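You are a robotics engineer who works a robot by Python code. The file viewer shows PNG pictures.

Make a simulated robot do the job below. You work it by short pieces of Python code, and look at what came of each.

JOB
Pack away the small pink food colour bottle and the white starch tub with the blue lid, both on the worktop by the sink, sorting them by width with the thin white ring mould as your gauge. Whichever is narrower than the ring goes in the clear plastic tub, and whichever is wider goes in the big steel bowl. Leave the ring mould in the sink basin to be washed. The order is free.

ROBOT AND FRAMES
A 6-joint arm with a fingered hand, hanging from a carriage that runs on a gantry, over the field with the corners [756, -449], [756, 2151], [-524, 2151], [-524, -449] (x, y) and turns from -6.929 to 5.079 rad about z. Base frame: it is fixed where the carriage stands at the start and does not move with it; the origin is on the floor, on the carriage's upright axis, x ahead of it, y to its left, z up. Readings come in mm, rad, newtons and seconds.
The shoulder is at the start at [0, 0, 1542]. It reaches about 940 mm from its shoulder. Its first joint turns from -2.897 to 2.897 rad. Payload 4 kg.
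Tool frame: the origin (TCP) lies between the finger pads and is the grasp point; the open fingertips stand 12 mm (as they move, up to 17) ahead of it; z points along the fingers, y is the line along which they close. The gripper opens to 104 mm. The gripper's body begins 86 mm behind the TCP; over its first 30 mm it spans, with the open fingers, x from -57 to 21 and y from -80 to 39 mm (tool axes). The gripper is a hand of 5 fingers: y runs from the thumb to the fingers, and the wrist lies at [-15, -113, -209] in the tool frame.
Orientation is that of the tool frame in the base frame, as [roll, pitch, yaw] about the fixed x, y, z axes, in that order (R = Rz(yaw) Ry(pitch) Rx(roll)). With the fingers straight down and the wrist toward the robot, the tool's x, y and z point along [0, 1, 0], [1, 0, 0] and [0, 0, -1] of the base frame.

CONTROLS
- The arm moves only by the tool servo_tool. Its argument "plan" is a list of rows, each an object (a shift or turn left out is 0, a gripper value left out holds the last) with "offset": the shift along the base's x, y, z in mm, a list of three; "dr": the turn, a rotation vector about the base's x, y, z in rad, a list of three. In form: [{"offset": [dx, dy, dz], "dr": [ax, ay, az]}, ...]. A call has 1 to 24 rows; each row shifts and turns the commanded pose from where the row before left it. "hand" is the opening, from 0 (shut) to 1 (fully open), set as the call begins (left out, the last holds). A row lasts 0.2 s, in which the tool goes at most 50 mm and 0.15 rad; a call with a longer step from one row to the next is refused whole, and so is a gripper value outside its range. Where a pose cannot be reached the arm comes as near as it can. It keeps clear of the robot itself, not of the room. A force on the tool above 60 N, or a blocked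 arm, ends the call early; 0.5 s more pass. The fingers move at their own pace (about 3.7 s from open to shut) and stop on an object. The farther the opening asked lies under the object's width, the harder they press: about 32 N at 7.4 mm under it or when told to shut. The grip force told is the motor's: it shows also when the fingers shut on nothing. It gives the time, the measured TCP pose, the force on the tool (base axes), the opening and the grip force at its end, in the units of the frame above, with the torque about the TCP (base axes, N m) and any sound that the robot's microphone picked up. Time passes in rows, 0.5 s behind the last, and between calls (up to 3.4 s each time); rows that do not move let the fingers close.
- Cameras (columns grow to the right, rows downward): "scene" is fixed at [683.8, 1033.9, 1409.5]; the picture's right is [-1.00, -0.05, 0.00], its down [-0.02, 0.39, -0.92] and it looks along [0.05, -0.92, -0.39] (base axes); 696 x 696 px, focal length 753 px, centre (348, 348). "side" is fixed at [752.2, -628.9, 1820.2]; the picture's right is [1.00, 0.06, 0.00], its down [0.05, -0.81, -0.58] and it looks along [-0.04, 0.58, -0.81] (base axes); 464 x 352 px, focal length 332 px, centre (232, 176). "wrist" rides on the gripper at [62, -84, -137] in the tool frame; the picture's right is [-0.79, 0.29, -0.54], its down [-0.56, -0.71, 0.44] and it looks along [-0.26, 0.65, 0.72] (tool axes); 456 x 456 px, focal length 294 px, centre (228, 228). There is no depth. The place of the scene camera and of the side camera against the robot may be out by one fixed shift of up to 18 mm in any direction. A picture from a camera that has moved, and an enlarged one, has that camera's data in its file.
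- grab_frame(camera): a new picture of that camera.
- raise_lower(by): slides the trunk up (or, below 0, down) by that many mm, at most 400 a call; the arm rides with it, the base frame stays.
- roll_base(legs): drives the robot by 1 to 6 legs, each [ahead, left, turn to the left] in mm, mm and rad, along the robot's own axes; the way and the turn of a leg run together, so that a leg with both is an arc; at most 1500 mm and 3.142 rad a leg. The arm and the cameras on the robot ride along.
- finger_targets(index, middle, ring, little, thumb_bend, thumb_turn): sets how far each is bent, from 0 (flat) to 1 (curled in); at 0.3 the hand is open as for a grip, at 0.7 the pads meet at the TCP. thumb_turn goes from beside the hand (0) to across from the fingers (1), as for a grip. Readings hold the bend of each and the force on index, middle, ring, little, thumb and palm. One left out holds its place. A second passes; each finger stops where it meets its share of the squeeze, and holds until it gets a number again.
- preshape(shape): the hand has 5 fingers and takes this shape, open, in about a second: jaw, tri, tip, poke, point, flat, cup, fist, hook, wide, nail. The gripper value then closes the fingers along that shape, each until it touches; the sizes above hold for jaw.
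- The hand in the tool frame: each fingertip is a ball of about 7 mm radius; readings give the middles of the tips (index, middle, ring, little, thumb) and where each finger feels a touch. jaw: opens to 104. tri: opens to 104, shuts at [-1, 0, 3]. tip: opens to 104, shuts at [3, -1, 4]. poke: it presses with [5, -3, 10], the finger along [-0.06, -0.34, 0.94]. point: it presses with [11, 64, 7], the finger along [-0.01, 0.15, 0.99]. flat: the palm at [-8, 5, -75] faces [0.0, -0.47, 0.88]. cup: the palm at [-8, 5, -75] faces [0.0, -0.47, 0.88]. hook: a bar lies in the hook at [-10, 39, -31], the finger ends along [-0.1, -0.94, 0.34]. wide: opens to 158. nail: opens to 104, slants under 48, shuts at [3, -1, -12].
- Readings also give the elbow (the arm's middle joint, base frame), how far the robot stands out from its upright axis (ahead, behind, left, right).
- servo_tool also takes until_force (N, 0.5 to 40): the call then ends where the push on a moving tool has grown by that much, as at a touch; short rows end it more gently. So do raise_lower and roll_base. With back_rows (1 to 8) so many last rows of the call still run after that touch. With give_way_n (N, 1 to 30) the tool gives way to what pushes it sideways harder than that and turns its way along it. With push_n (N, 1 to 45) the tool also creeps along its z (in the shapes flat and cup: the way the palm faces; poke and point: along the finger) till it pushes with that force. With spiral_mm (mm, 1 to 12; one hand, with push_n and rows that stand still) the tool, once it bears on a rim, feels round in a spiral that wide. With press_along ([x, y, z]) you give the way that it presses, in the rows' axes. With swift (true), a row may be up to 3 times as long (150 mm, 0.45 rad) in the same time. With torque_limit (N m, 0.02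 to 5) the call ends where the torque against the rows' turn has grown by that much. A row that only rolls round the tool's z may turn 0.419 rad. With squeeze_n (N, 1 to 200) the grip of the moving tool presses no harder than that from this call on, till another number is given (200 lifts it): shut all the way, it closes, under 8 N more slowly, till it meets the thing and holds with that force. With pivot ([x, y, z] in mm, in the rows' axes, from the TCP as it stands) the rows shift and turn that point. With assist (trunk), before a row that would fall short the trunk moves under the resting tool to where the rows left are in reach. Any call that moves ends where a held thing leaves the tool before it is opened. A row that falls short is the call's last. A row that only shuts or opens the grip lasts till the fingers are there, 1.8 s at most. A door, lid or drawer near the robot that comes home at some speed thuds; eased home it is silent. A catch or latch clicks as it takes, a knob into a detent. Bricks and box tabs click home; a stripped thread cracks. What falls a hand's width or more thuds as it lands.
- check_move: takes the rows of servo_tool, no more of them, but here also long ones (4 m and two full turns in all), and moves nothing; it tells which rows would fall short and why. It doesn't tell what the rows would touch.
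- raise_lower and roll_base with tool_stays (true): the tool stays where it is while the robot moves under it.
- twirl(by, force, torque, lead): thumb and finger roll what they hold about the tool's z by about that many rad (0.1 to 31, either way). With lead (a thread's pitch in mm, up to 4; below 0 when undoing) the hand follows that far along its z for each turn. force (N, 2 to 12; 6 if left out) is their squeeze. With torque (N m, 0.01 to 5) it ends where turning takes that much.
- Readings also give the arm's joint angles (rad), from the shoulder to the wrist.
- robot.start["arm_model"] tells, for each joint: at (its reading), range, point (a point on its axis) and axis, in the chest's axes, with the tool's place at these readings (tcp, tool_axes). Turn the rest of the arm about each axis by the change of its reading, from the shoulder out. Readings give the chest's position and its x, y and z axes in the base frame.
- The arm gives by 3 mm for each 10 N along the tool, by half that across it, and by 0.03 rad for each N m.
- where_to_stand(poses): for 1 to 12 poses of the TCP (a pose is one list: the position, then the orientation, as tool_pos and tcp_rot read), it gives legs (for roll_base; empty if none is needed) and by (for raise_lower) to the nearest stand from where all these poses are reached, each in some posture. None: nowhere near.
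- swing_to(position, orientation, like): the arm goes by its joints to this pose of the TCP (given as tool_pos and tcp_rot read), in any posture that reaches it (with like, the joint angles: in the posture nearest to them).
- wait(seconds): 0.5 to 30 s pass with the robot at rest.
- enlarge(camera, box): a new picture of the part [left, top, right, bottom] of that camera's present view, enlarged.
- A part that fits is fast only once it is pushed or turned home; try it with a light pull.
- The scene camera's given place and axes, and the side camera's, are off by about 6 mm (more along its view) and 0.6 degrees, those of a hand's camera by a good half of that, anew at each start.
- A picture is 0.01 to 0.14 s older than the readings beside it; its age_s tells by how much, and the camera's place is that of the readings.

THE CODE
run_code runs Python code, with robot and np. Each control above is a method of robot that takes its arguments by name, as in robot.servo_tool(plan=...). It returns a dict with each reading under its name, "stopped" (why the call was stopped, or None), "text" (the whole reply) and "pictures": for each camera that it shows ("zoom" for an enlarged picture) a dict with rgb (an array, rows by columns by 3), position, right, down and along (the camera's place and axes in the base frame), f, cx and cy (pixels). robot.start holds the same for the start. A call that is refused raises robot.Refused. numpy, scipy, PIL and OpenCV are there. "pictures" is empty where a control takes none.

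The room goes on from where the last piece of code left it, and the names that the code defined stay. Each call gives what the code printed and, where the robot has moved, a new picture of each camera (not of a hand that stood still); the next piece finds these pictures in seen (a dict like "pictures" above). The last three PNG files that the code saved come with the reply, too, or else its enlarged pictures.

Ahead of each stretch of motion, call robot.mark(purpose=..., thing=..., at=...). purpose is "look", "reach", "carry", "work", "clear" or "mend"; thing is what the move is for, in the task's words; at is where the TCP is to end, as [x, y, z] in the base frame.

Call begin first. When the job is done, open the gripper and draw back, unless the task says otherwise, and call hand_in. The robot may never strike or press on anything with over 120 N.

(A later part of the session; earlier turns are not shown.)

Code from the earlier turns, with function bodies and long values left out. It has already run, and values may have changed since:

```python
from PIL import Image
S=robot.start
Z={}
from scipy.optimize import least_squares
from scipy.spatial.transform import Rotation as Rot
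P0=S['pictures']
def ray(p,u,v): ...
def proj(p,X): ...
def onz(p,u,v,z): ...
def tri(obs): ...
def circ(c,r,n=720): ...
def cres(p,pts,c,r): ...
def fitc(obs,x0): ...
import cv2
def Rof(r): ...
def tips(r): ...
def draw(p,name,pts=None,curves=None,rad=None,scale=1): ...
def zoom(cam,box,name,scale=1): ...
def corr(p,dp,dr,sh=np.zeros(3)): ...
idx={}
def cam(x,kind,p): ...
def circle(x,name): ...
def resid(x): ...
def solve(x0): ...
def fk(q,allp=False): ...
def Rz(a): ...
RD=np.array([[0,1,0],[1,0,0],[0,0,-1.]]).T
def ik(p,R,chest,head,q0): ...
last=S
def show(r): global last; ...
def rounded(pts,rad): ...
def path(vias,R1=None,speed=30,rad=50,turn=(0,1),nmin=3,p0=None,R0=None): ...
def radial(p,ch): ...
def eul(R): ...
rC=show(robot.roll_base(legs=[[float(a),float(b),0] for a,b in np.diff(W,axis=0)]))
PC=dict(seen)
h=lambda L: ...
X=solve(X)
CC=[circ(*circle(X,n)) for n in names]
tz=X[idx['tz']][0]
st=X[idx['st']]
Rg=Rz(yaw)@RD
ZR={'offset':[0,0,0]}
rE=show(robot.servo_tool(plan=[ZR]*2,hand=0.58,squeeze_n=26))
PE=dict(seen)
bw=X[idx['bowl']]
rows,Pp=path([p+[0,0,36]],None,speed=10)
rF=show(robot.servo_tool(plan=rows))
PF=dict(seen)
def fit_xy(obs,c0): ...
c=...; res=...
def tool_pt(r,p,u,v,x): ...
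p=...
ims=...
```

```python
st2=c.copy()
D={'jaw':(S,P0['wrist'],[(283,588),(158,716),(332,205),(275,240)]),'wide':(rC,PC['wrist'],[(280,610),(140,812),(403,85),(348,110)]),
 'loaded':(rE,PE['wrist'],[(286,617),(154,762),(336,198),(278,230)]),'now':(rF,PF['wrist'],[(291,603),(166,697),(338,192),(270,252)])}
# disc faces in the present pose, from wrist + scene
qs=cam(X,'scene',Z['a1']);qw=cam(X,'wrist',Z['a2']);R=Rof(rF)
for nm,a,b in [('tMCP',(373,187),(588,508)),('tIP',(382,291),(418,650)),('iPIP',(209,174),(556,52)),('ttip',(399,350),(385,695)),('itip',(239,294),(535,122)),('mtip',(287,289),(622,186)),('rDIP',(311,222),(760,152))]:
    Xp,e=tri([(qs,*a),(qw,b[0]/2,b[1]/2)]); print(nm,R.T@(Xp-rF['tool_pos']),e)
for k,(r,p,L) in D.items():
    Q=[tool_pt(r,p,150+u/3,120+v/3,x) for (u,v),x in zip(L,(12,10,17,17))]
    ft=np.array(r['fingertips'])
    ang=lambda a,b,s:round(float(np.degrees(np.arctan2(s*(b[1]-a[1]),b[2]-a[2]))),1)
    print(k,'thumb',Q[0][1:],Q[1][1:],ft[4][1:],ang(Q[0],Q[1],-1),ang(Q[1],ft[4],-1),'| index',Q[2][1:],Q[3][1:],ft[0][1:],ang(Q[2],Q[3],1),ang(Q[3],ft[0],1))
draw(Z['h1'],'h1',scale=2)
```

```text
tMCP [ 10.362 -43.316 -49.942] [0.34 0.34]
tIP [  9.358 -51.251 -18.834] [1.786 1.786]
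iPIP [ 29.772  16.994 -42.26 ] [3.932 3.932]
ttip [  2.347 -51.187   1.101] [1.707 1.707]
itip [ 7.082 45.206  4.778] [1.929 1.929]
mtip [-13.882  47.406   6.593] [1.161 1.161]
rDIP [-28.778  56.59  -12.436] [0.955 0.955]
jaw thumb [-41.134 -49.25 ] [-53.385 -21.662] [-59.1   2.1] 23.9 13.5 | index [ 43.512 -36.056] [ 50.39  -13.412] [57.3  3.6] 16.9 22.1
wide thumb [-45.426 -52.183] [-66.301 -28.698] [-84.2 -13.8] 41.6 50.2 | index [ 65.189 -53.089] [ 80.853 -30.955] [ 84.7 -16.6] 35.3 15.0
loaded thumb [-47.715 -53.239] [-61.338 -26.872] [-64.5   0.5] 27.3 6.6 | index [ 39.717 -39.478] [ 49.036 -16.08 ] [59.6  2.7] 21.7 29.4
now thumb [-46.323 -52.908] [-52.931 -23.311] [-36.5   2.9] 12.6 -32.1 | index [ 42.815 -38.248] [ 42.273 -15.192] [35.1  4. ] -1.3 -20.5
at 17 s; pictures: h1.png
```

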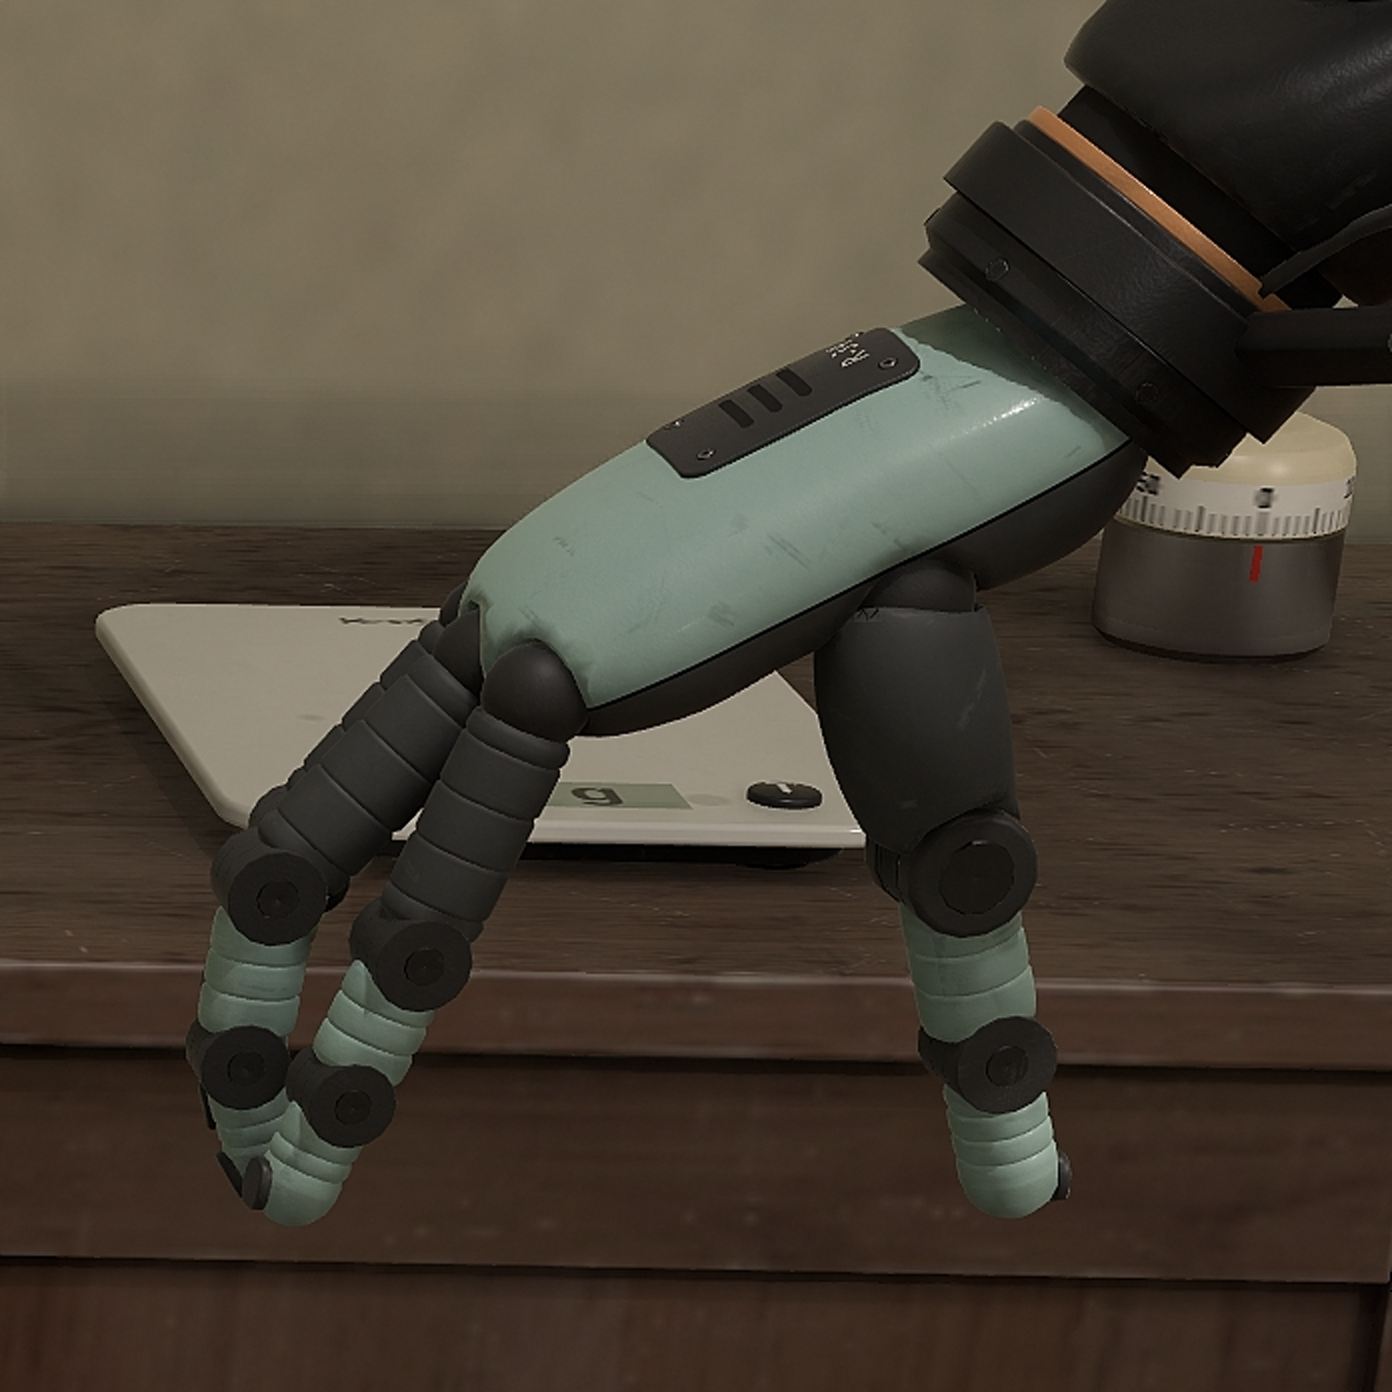

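```python
c,res=fit_xy([('wrist',Z['a2'],tz+st[3]-1,st[2]-0.7,h([(390,250),(520,284),(610,358),(719,720),(690,830),(630,898)])),
 ('scene',Z['t4'],tz+st[3]-1,st[2]-.7,[(116,160),(616,160),(440,89)]),('scene',Z['t4'],tz+st[4],st[2],[(365,264)]),('scene',Z['t4'],tz+1.5,st[5],[(355,634),(153,565),(556,565)])],st2)
print(c,res); st2=c
g=robot.grab_frame(camera='wrist'); print(g['text']); print(g['pictures']['wrist']['position'],PF['wrist']['position'],Z['a2']['position'],rF['tool_pos']+Rof(rF)@np.array([62,-84,-137]))
ch=np.array(last['chest position'])
yaw=radial(st2+[2,13],ch)
Rg=Rz(yaw)@RD@Rot.from_euler('x',np.radians(3)).as_matrix()
print('tool y (should dip)',Rg[:,1])
G=np.r_[st2,tz+st[3]]-Rg@np.array([-8.5,10,-19]); print(G,yaw)
rows,Pp=path([np.r_[G[:2],1034]],Rg,nmin=10); print(robot.check_move(plan=rows)['text'])
```

```text
[ 656.737 -341.679] [-0.124 -0.122 -0.46   0.674  1.08  -1.231  0.653  0.096  0.591 -0.004  0.359  0.301  0.303]
taken
[ 688.  -247.2 1176.9] [ 688.  -247.2 1176.9] [ 688.  -247.2 1176.9] [ 688.61  -248.678 1176.481]
tool y (should dip) [ 0.534 -0.844 -0.052]
[ 658.05  -327.855  992.616] -1.00670272612948
every row is in reach
fingertips at the last pose, as now bent (base frame): [[693.0, -365.0, 1027.0], [675.0, -375.0, 1027.0], [659.0, -386.0, 1031.0], [639.0, -397.0, 1046.0], [631.0, -286.0, 1034.0]]
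at 17 s; pictures: scene, wrist, side
```

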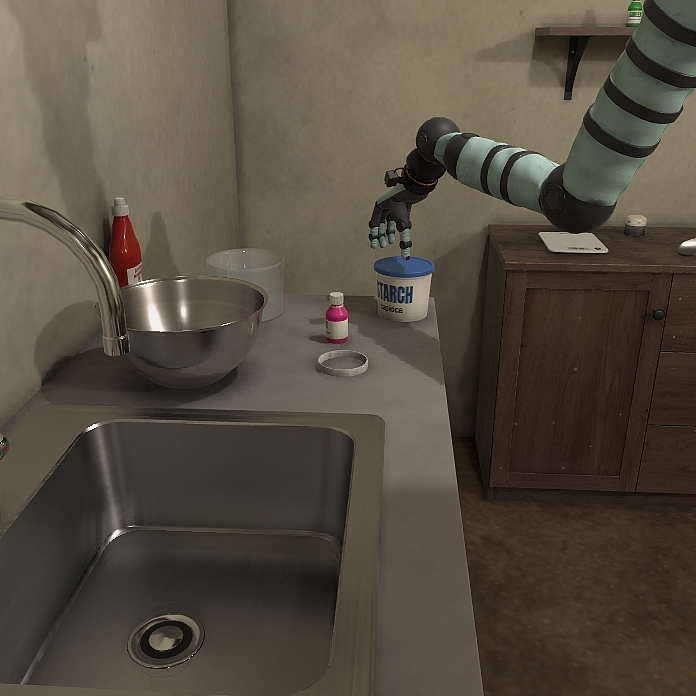

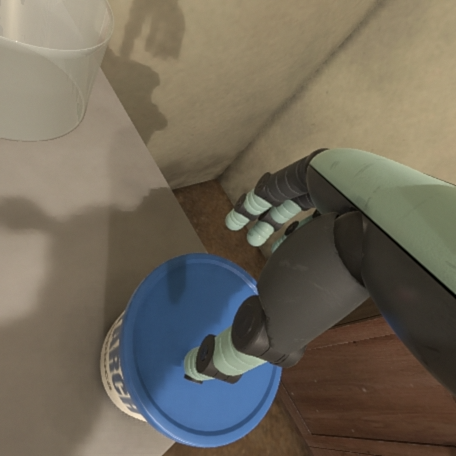

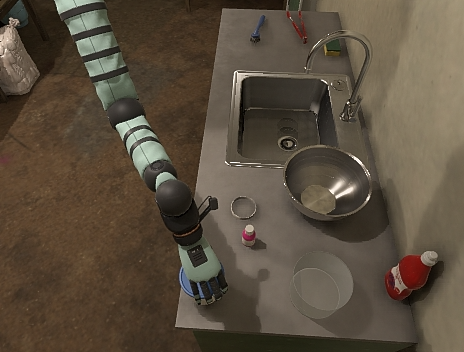

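```python
robot.mark(purpose='mend',thing='white starch tub with the blue lid',at=[float(v) for v in G])
rows,Pp=path([np.r_[G[:2],1032]],Rg,nmin=8)
r=show(robot.servo_tool(plan=rows,hand=0.94))
assert r['gripper_width']>138 and not r['stopped']
rows,Pp=path([G],Rg,speed=12)
rG=show(robot.servo_tool(plan=rows,until_force=5))
def intool(r,P): return Rof(r).T@(np.array(P)-r['tool_pos'])
print('lid centre in tool',intool(rG,np.r_[st2,tz+st[3]]))
zoom('scene',[345,215,461,331],'a1');zoom('wrist',[110,150,340,456],'a2',2);zoom('side',[165,245,255,320],'a3',2)
```

```text
{'stopped': None, 'clock': 19.5, 'tool_pos': [657.9, -327.8, 1032.2], 'tcp_rot': [-3.094, -0.003, 0.567], 'wrist_force': [0.8, 0.0, 0.0], 'moment': [0.03, 0.01, -0.02], 'gripper_width': 147.4, 'grasp_force': 0.1, 'shape': 'wide', 'bend': [0.16, 0.17, 0.14, 0.01, 0.0, 0.96], 'finger forces': [0.0, 0.0, 0.0, 0.0, 0.1, 0.1], 'fingertips': [[13.1, 80.3, -12.0], [-10.4, 80.7, -10.9], [-33.2, 80.8, -15.3], [-58.8, 72.9, -34.1], [0.0, -81.8, -13.2]], 'joint angles': [1.011, 0.339, 0.0, 1.491, -0.014, -1.23, 0.01], 'chest position': [331.5, 160.4, 1540.6], 'robot x, y, heading': [334.6, 155.1, 0.004]}
{"joints allow a turn about the tool's z of": [0.0, 0.0], 'stops so far': 1}
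{'stopped': None, 'clock': 21.5, 'tool_pos': [658.0, -328.1, 992.3], 'tcp_rot': [-3.089, 0.007, 0.567], 'wrist_force': [0.1, 0.7, -0.2], 'moment': [0.01, 0.02, -0.01], 'gripper_width': 147.4, 'grasp_force': 0.0, 'shape': 'wide', 'bend': [0.16, 0.17, 0.14, 0.01, 0.0, 0.96], 'finger forces': [0.0, 0.0, 0.0, 0.0, 0.0, 0.0], 'fingertips': [[13.1, 80.3, -12.0], [-10.4, 80.7, -10.9], [-33.2, 80.8, -15.3], [-58.8, 72.9, -34.1], [0.0, -81.8, -13.2]], 'joint angles': [1.004, 0.33, 0.0, 1.384, 0.01, -1.122, -0.012], 'chest position': [331.5, 160.5, 1540.6], 'robot x, y, heading': [334.6, 155.1, 0.004]}
{"joints allow a turn about the tool's z of": [1.222, -1.047], 'stops so far': 1}
lid centre in tool [ -8.49    9.778 -19.248]
at 21 s; pictures: scene, wrist, side, a1.png, a2.png, a3.png
```

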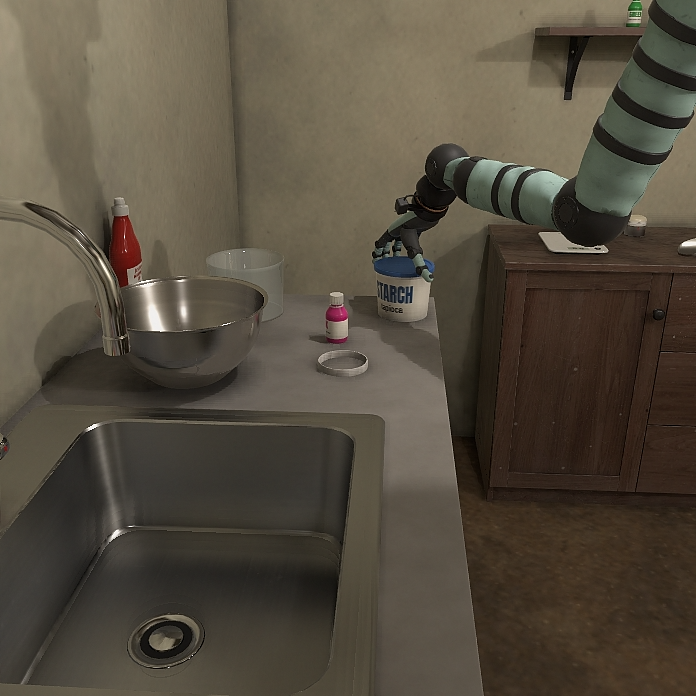

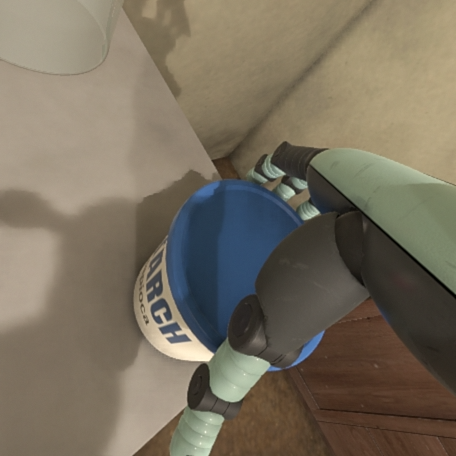

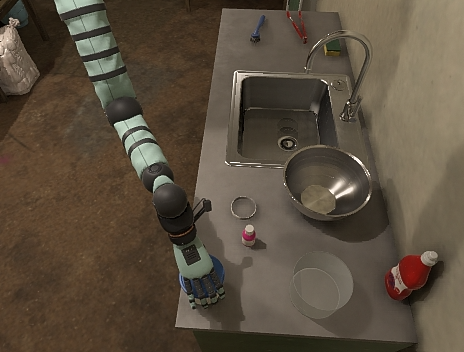

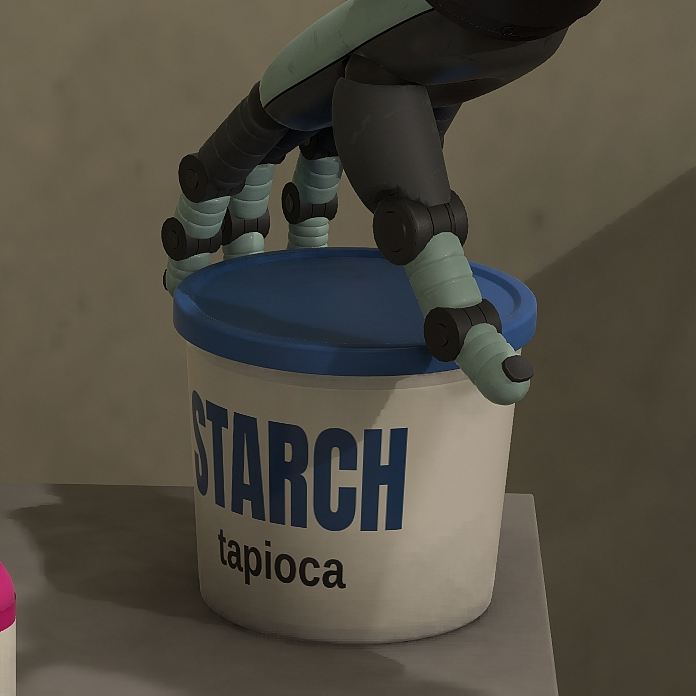

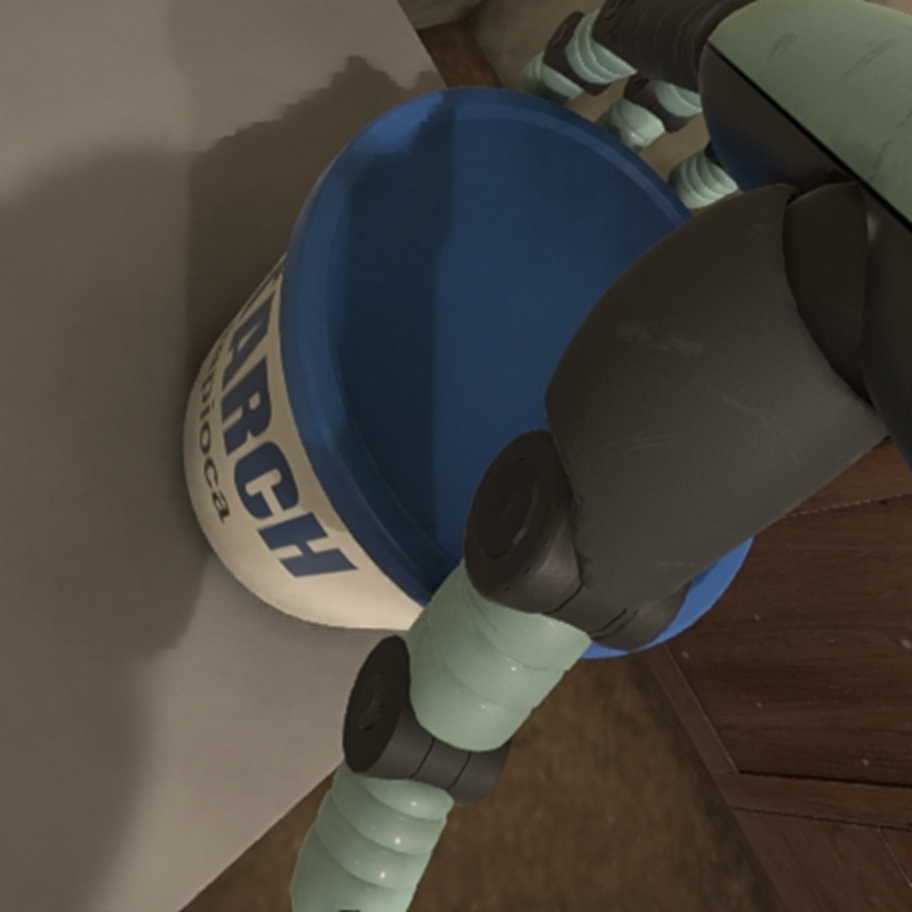

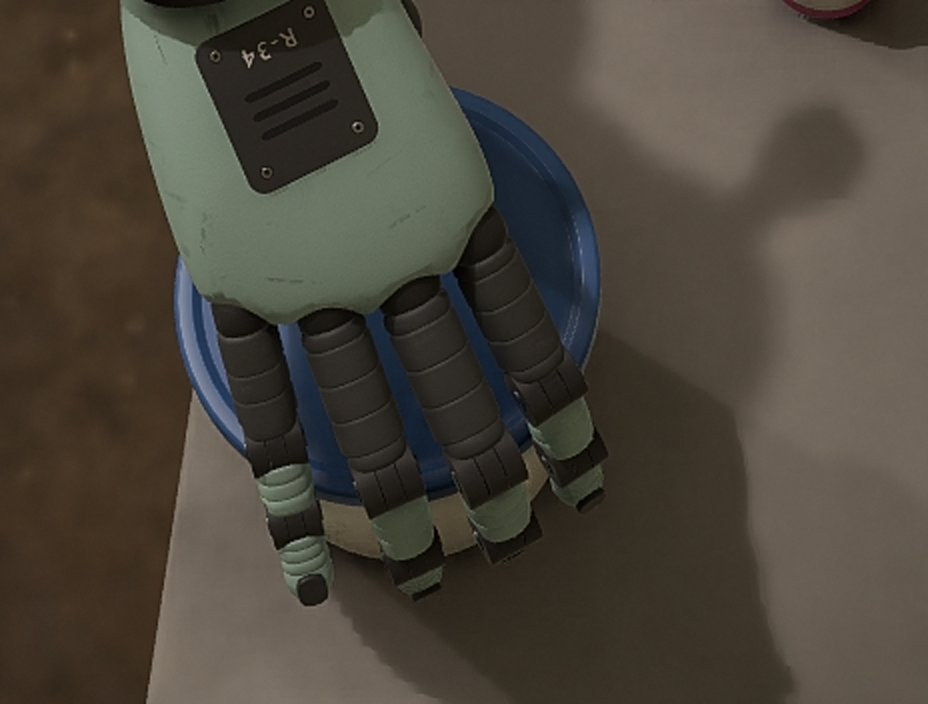

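```python
r=show(robot.finger_targets(thumb_bend=0.28))
rH=show(robot.finger_targets(thumb_bend=0.45,middle=0.33,ring=0.36))
zoom('scene',[345,215,461,331],'a1');zoom('wrist',[110,150,340,456],'a2',2);zoom('side',[165,245,255,320],'a3',2)
```

```text
{'stopped': None, 'clock': 22.3, 'tool_pos': [657.9, -328.1, 992.5], 'tcp_rot': [-3.089, 0.007, 0.567], 'wrist_force': [-1.0, -0.2, 0.0], 'moment': [0.0, -0.01, 0.03], 'gripper_width': 128.2, 'grasp_force': 0.0, 'shape': 'fingers', 'bend': [0.16, 0.17, 0.14, 0.01, 0.28, 0.96], 'finger forces': [0.0, 0.1, 0.1, 0.0, 0.0, 0.0], 'fingertips': [[13.1, 80.3, -12.0], [-10.4, 80.7, -10.9], [-33.2, 80.8, -15.3], [-58.8, 72.9, -34.1], [2.6, -62.0, 1.0]], 'joint angles': [1.004, 0.33, 0.0, 1.386, 0.01, -1.122, -0.012], 'chest position': [331.5, 160.4, 1540.6], 'robot x, y, heading': [334.6, 155.1, 0.004]}
{'mean force': [-0.07, -0.09, -0.1], 'stops so far': 1}
{'stopped': None, 'clock': 23.4, 'tool_pos': [657.3, -329.4, 994.5], 'tcp_rot': [-3.093, 0.007, 0.567], 'wrist_force': [-0.4, -0.3, 1.6], 'moment': [-0.04, 0.01, 0.01], 'gripper_width': 129.4, 'grasp_force': 3.7, 'shape': 'fingers', 'bend': [0.16, 0.25, 0.29, 0.01, 0.23, 0.96], 'finger forces': [0.0, 0.0, 3.8, 0.0, 3.3, 0.0], 'fingertips': [[13.1, 80.3, -12.0], [-9.8, 67.9, 0.0], [-29.7, 61.0, -3.1], [-58.8, 72.9, -34.1], [3.7, -63.3, 1.0]], 'joint angles': [1.004, 0.33, 0.0, 1.388, 0.014, -1.121, -0.016], 'chest position': [331.5, 160.3, 1540.7], 'robot x, y, heading': [334.6, 155.1, 0.004]}
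{'mean force': [-0.05, 0.06, 1.09], 'touch': [None, None, [-28.8, 58.0, -9.6], None, [3.4, -50.6, -14.2]], 'stops so far': 1}
at 24 s; pictures: scene, wrist, side, a1.png, a2.png, a3.png
```

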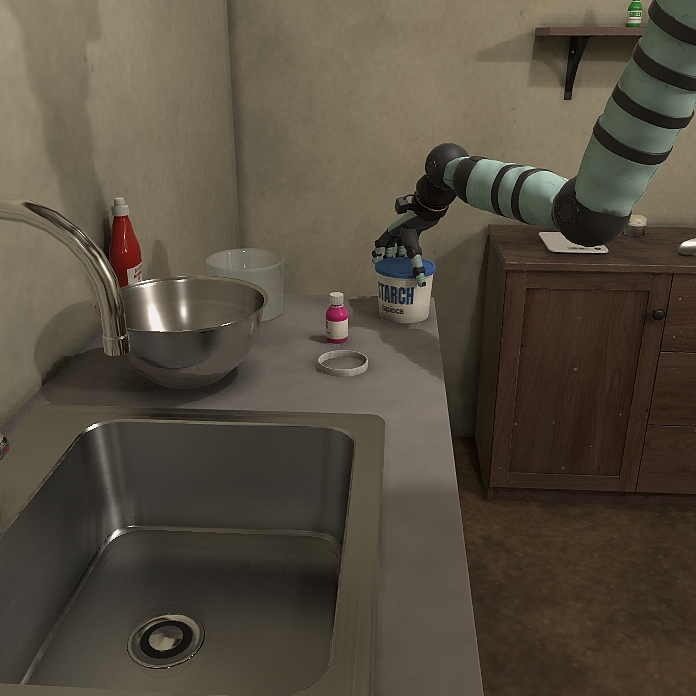

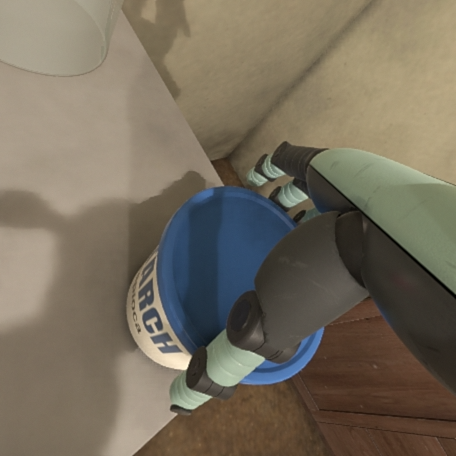

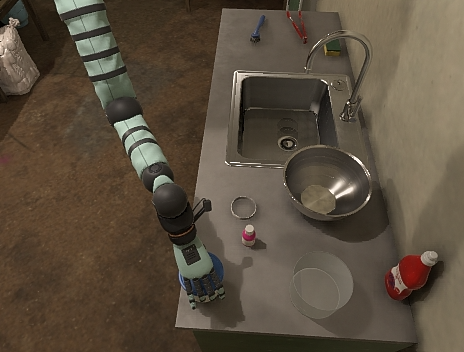

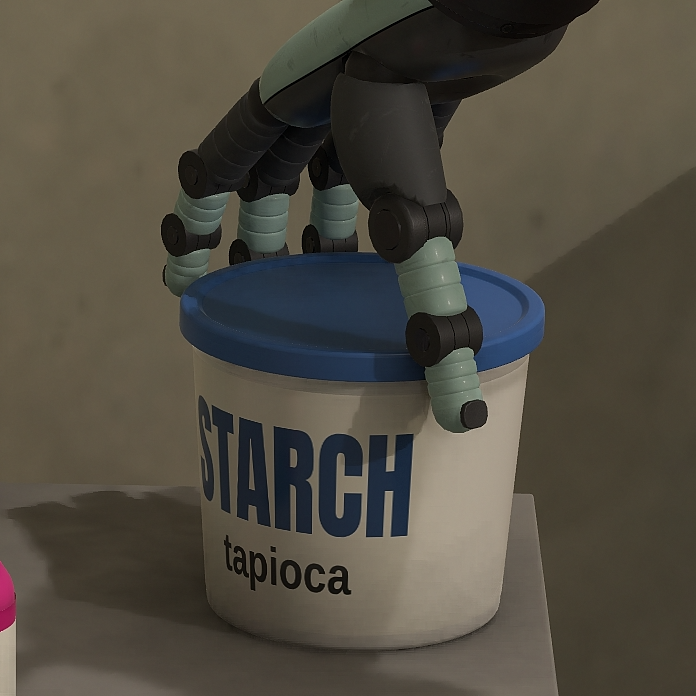

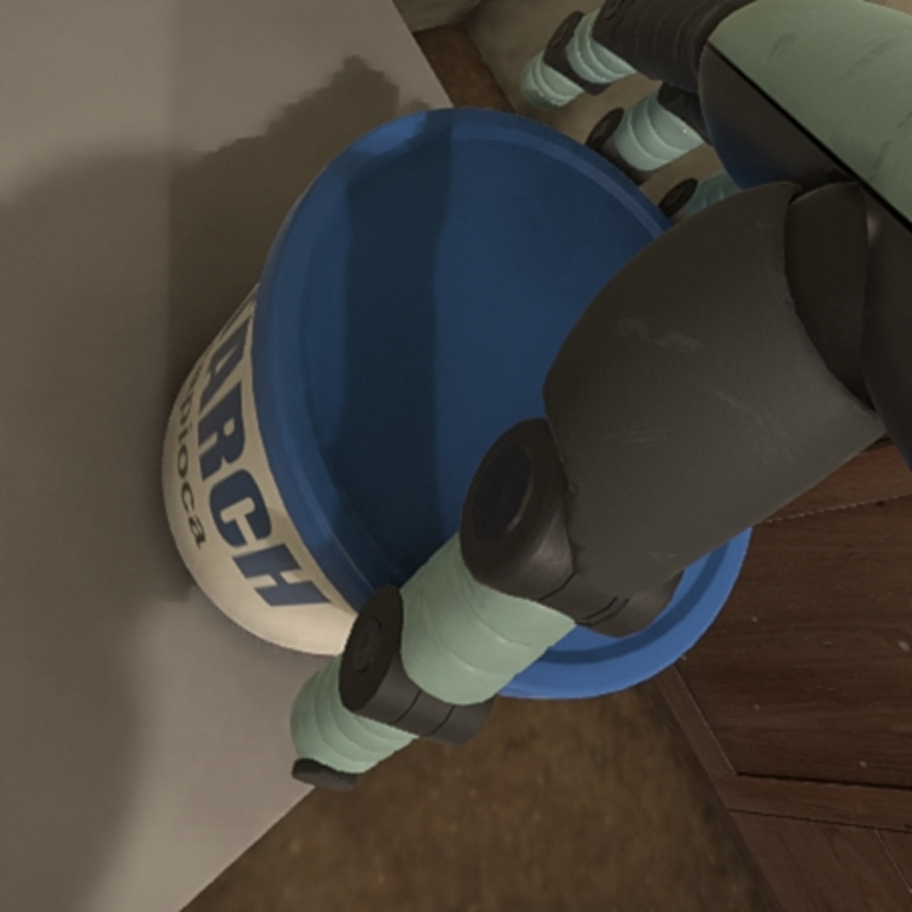

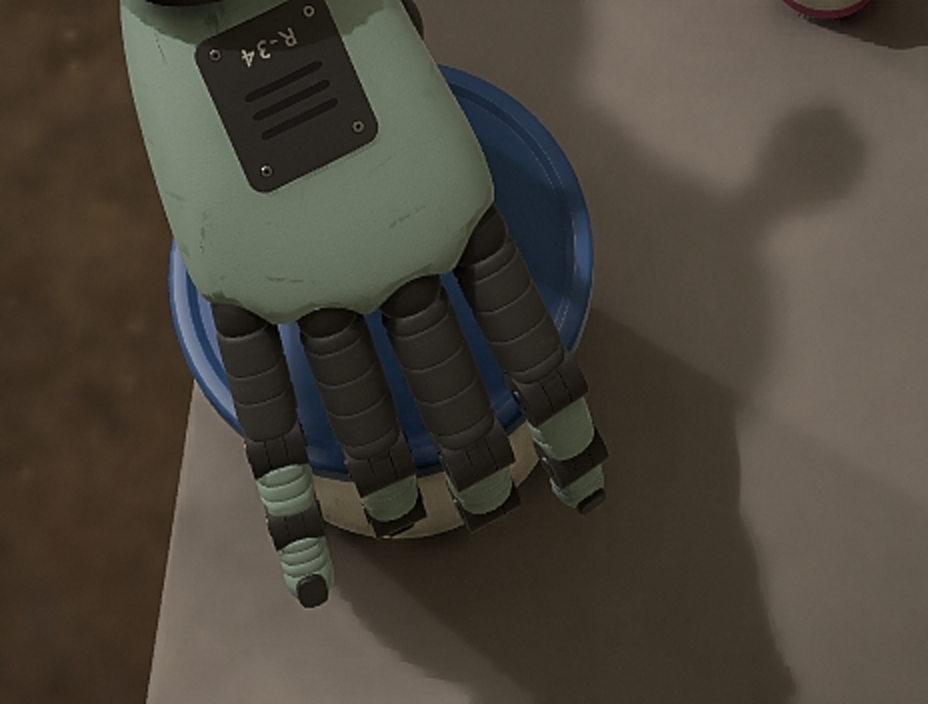

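```python
rI=show(robot.wait(seconds=0.5))
zoom('scene',[345,215,461,331],'a1');zoom('wrist',[110,150,340,456],'a2',2)
```

```text
{'stopped': None, 'clock': 24.0, 'tool_pos': [657.4, -329.4, 994.6], 'tcp_rot': [-3.093, 0.007, 0.567], 'wrist_force': [-0.3, -0.7, 2.2], 'moment': [-0.09, 0.0, 0.01], 'gripper_width': 129.4, 'grasp_force': 4.0, 'shape': 'fingers', 'bend': [0.16, 0.25, 0.3, 0.01, 0.14, 0.95], 'finger forces': [0.1, 0.0, 3.9, 0.0, 3.3, 0.0], 'fingertips': [[13.1, 80.3, -12.0], [-10.0, 66.9, -0.3], [-30.8, 59.5, -2.9], [-59.3, 74.2, -34.6], [2.6, -62.9, 0.6]], 'joint angles': [1.004, 0.33, 0.0, 1.388, 0.014, -1.121, -0.016], 'chest position': [331.5, 160.3, 1540.6], 'robot x, y, heading': [334.6, 155.1, 0.004]}
{'mean force': [0.09, -0.96, 1.28], 'touch': [None, None, [-29.1, 57.1, -10.5], None, [2.9, -52.1, -14.8]], 'stops so far': 1}
at 24 s; pictures: scene, wrist, side, a1.png, a2.png
```

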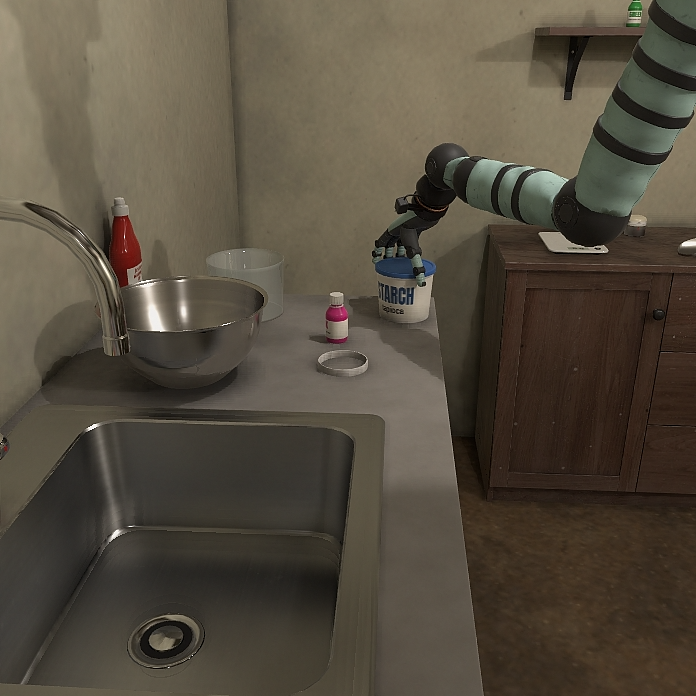

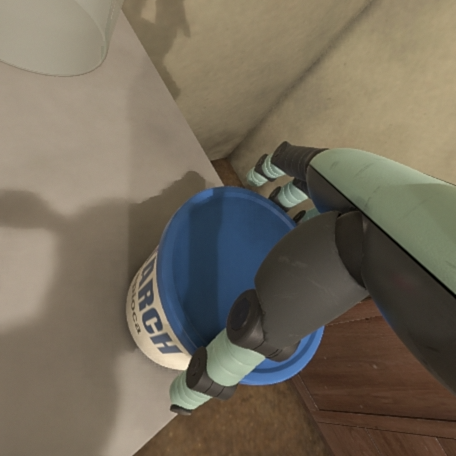

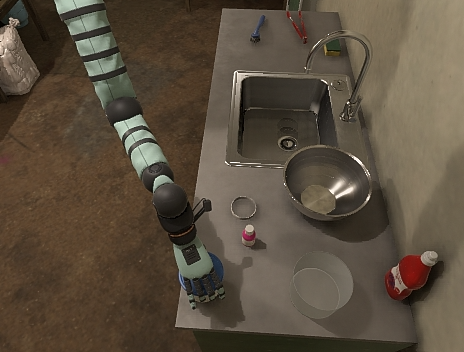

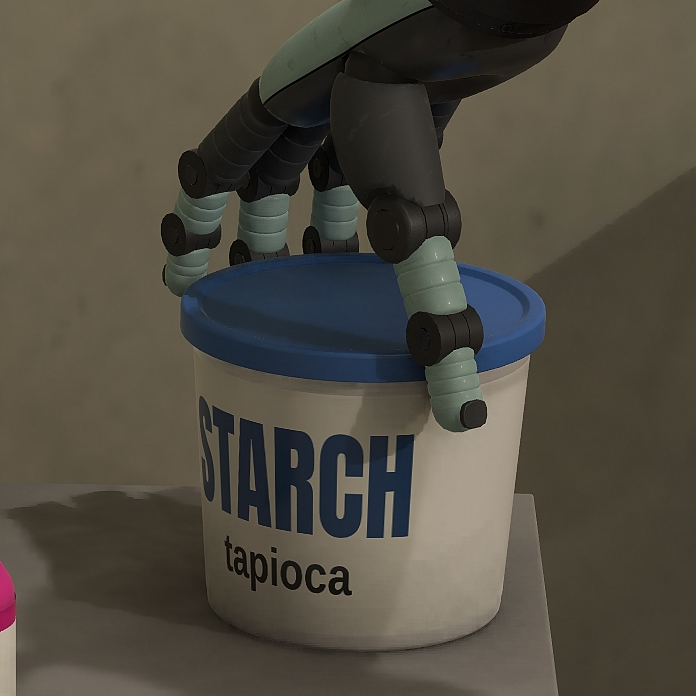

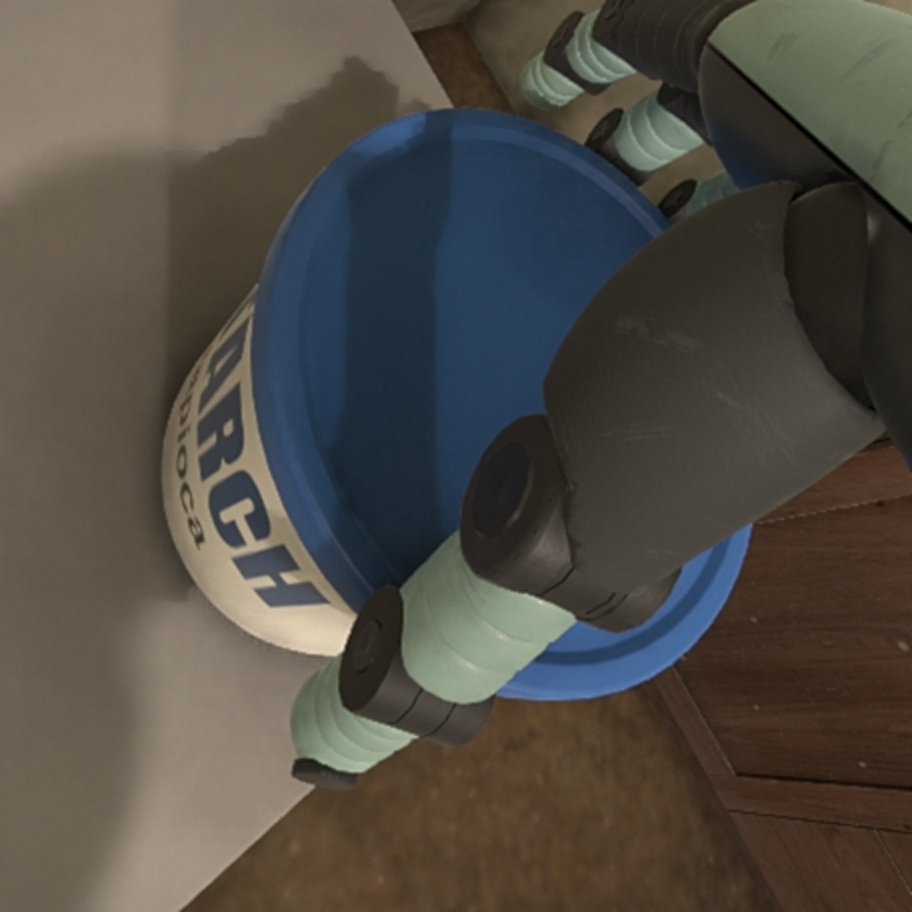

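```python
rJ=show(robot.finger_targets(thumb_bend=0.47))
zoom('scene',[345,215,461,331],'a1');zoom('wrist',[110,150,340,456],'a2',2)
```

```text
{'stopped': None, 'clock': 24.9, 'tool_pos': [657.2, -329.1, 994.0], 'tcp_rot': [-3.093, 0.007, 0.567], 'wrist_force': [0.2, 0.3, 0.7], 'moment': [-0.1, -0.04, 0.0], 'gripper_width': 130.6, 'grasp_force': 2.7, 'shape': 'fingers', 'bend': [0.16, 0.25, 0.32, 0.01, 0.07, 0.95], 'finger forces': [0.0, 0.0, 3.0, 0.0, 2.7, 0.0], 'fingertips': [[13.1, 80.3, -12.0], [-10.0, 66.9, -0.3], [-31.2, 56.2, -0.7], [-59.3, 74.2, -34.6], [2.8, -65.2, -0.8]], 'joint angles': [1.004, 0.33, 0.0, 1.388, 0.014, -1.121, -0.016], 'chest position': [331.5, 160.4, 1540.6], 'robot x, y, heading': [334.6, 155.1, 0.004]}
{'mean force': [-0.05, -0.54, 1.1], 'touch': [None, None, [-29.4, 55.6, -10.8], None, [3.3, -55.4, -14.9]], 'stops so far': 1}
at 25 s; pictures: scene, wrist, side, a1.png, a2.png
```

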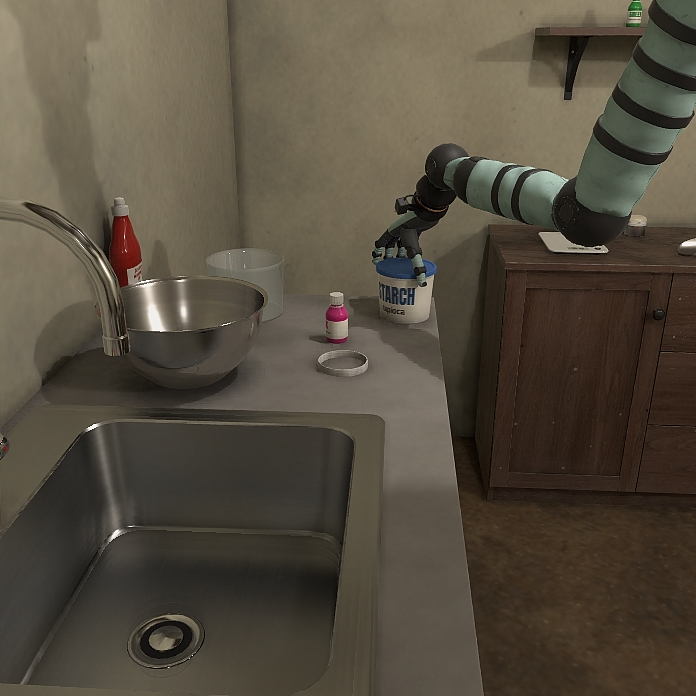

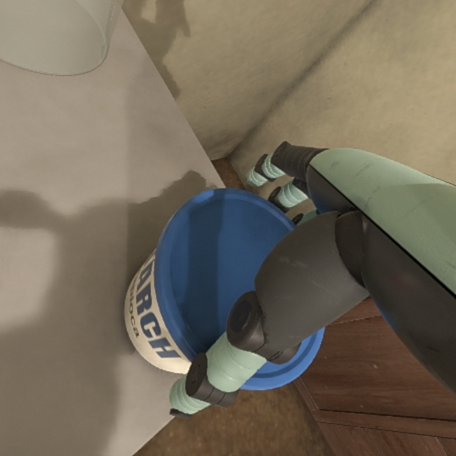

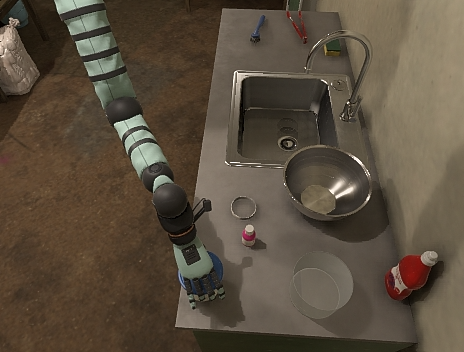

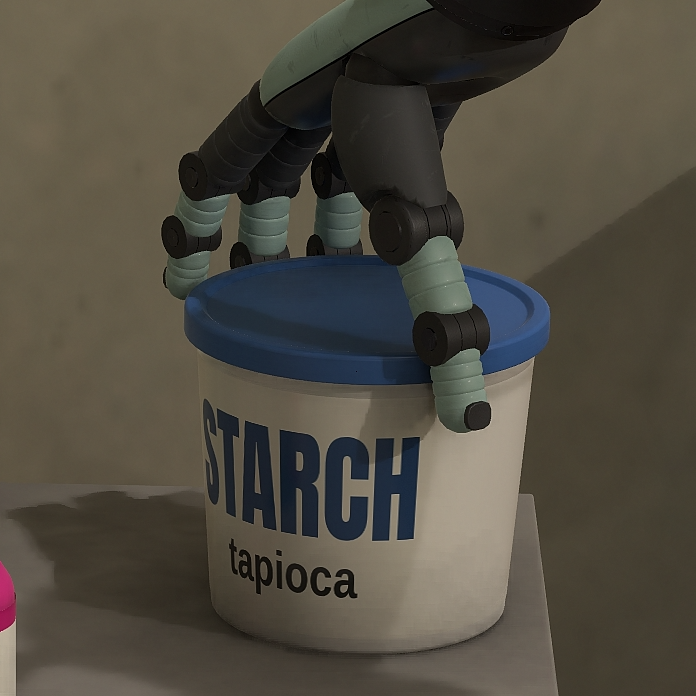

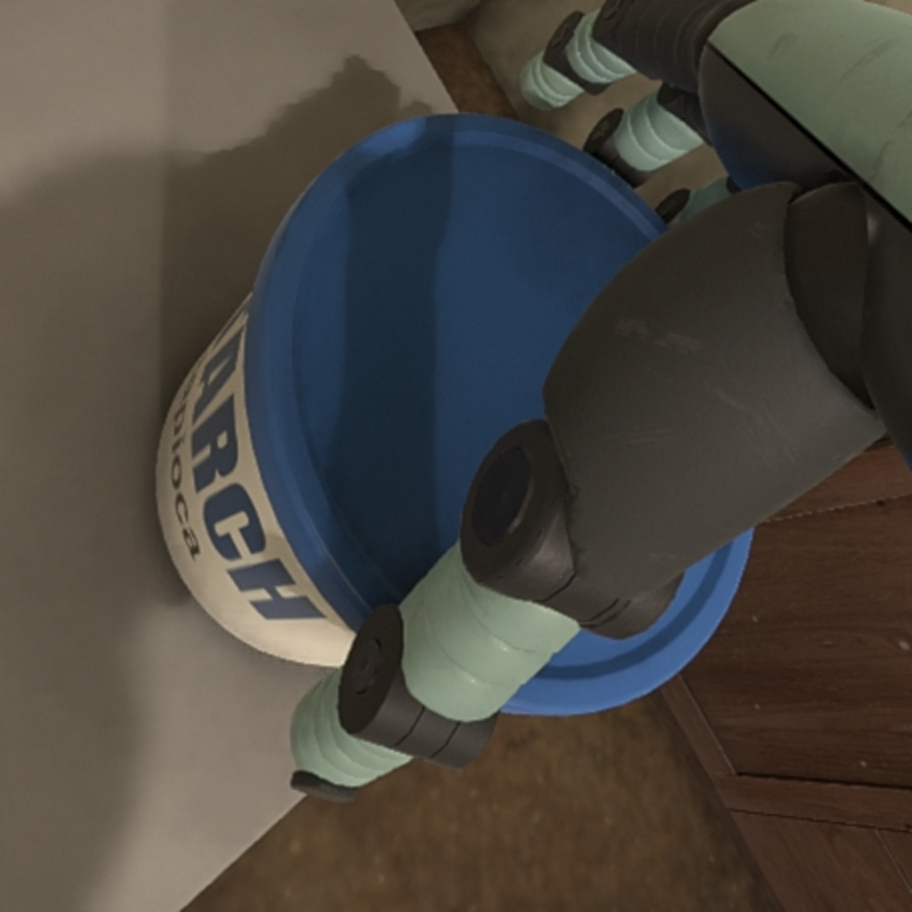

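```python
rK=show(robot.finger_targets(thumb_bend=0.6,middle=0.37,ring=0.39))
zoom('scene',[345,215,461,331],'a1');zoom('wrist',[110,150,340,456],'a2',2)
print(robot.check_move(plan=[ZR])['text'],tips(rK))
```

```text
{'stopped': None, 'clock': 26.2, 'tool_pos': [657.1, -328.9, 994.0], 'tcp_rot': [-3.093, 0.007, 0.567], 'wrist_force': [-0.2, 0.5, 0.8], 'moment': [-0.07, -0.05, -0.01], 'gripper_width': 138.2, 'grasp_force': 6.6, 'shape': 'fingers', 'bend': [0.16, 0.35, 0.38, 0.01, 0.14, 0.95], 'finger forces': [0.0, 4.1, 2.7, 0.0, 6.4, 0.0], 'fingertips': [[13.1, 80.3, -12.0], [-9.6, 53.6, 3.7], [-30.0, 48.3, 0.6], [-59.3, 74.2, -34.6], [2.7, -71.4, -3.7]], 'joint angles': [1.004, 0.328, 0.0, 1.388, 0.012, -1.119, -0.014], 'chest position': [331.5, 160.4, 1540.6], 'robot x, y, heading': [334.6, 155.2, 0.004]}
{'mean force': [0.29, -0.3, 0.78], 'touch': [None, [-10.1, 47.5, 3.0], [-27.7, 48.3, -10.8], None, [4.5, -60.7, -15.7]], 'stops so far': 1}
every row is in reach
fingertips at the last pose, as now bent (base frame): [[712.0, -390.0, 1000.0], [677.0, -378.0, 986.0], [658.0, -386.0, 990.0], [648.0, -424.0, 1023.0], [622.0, -266.0, 1000.0]] [[ 711.589 -389.98  1001.993]
 [ 677.624 -379.087  987.768]
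 [ 657.674 -385.693  991.265]
 [ 647.972 -424.566 1025.369]
 [ 621.212 -267.419 1001.145]]
at 26 s; pictures: scene, wrist, side, a1.png, a2.png
```

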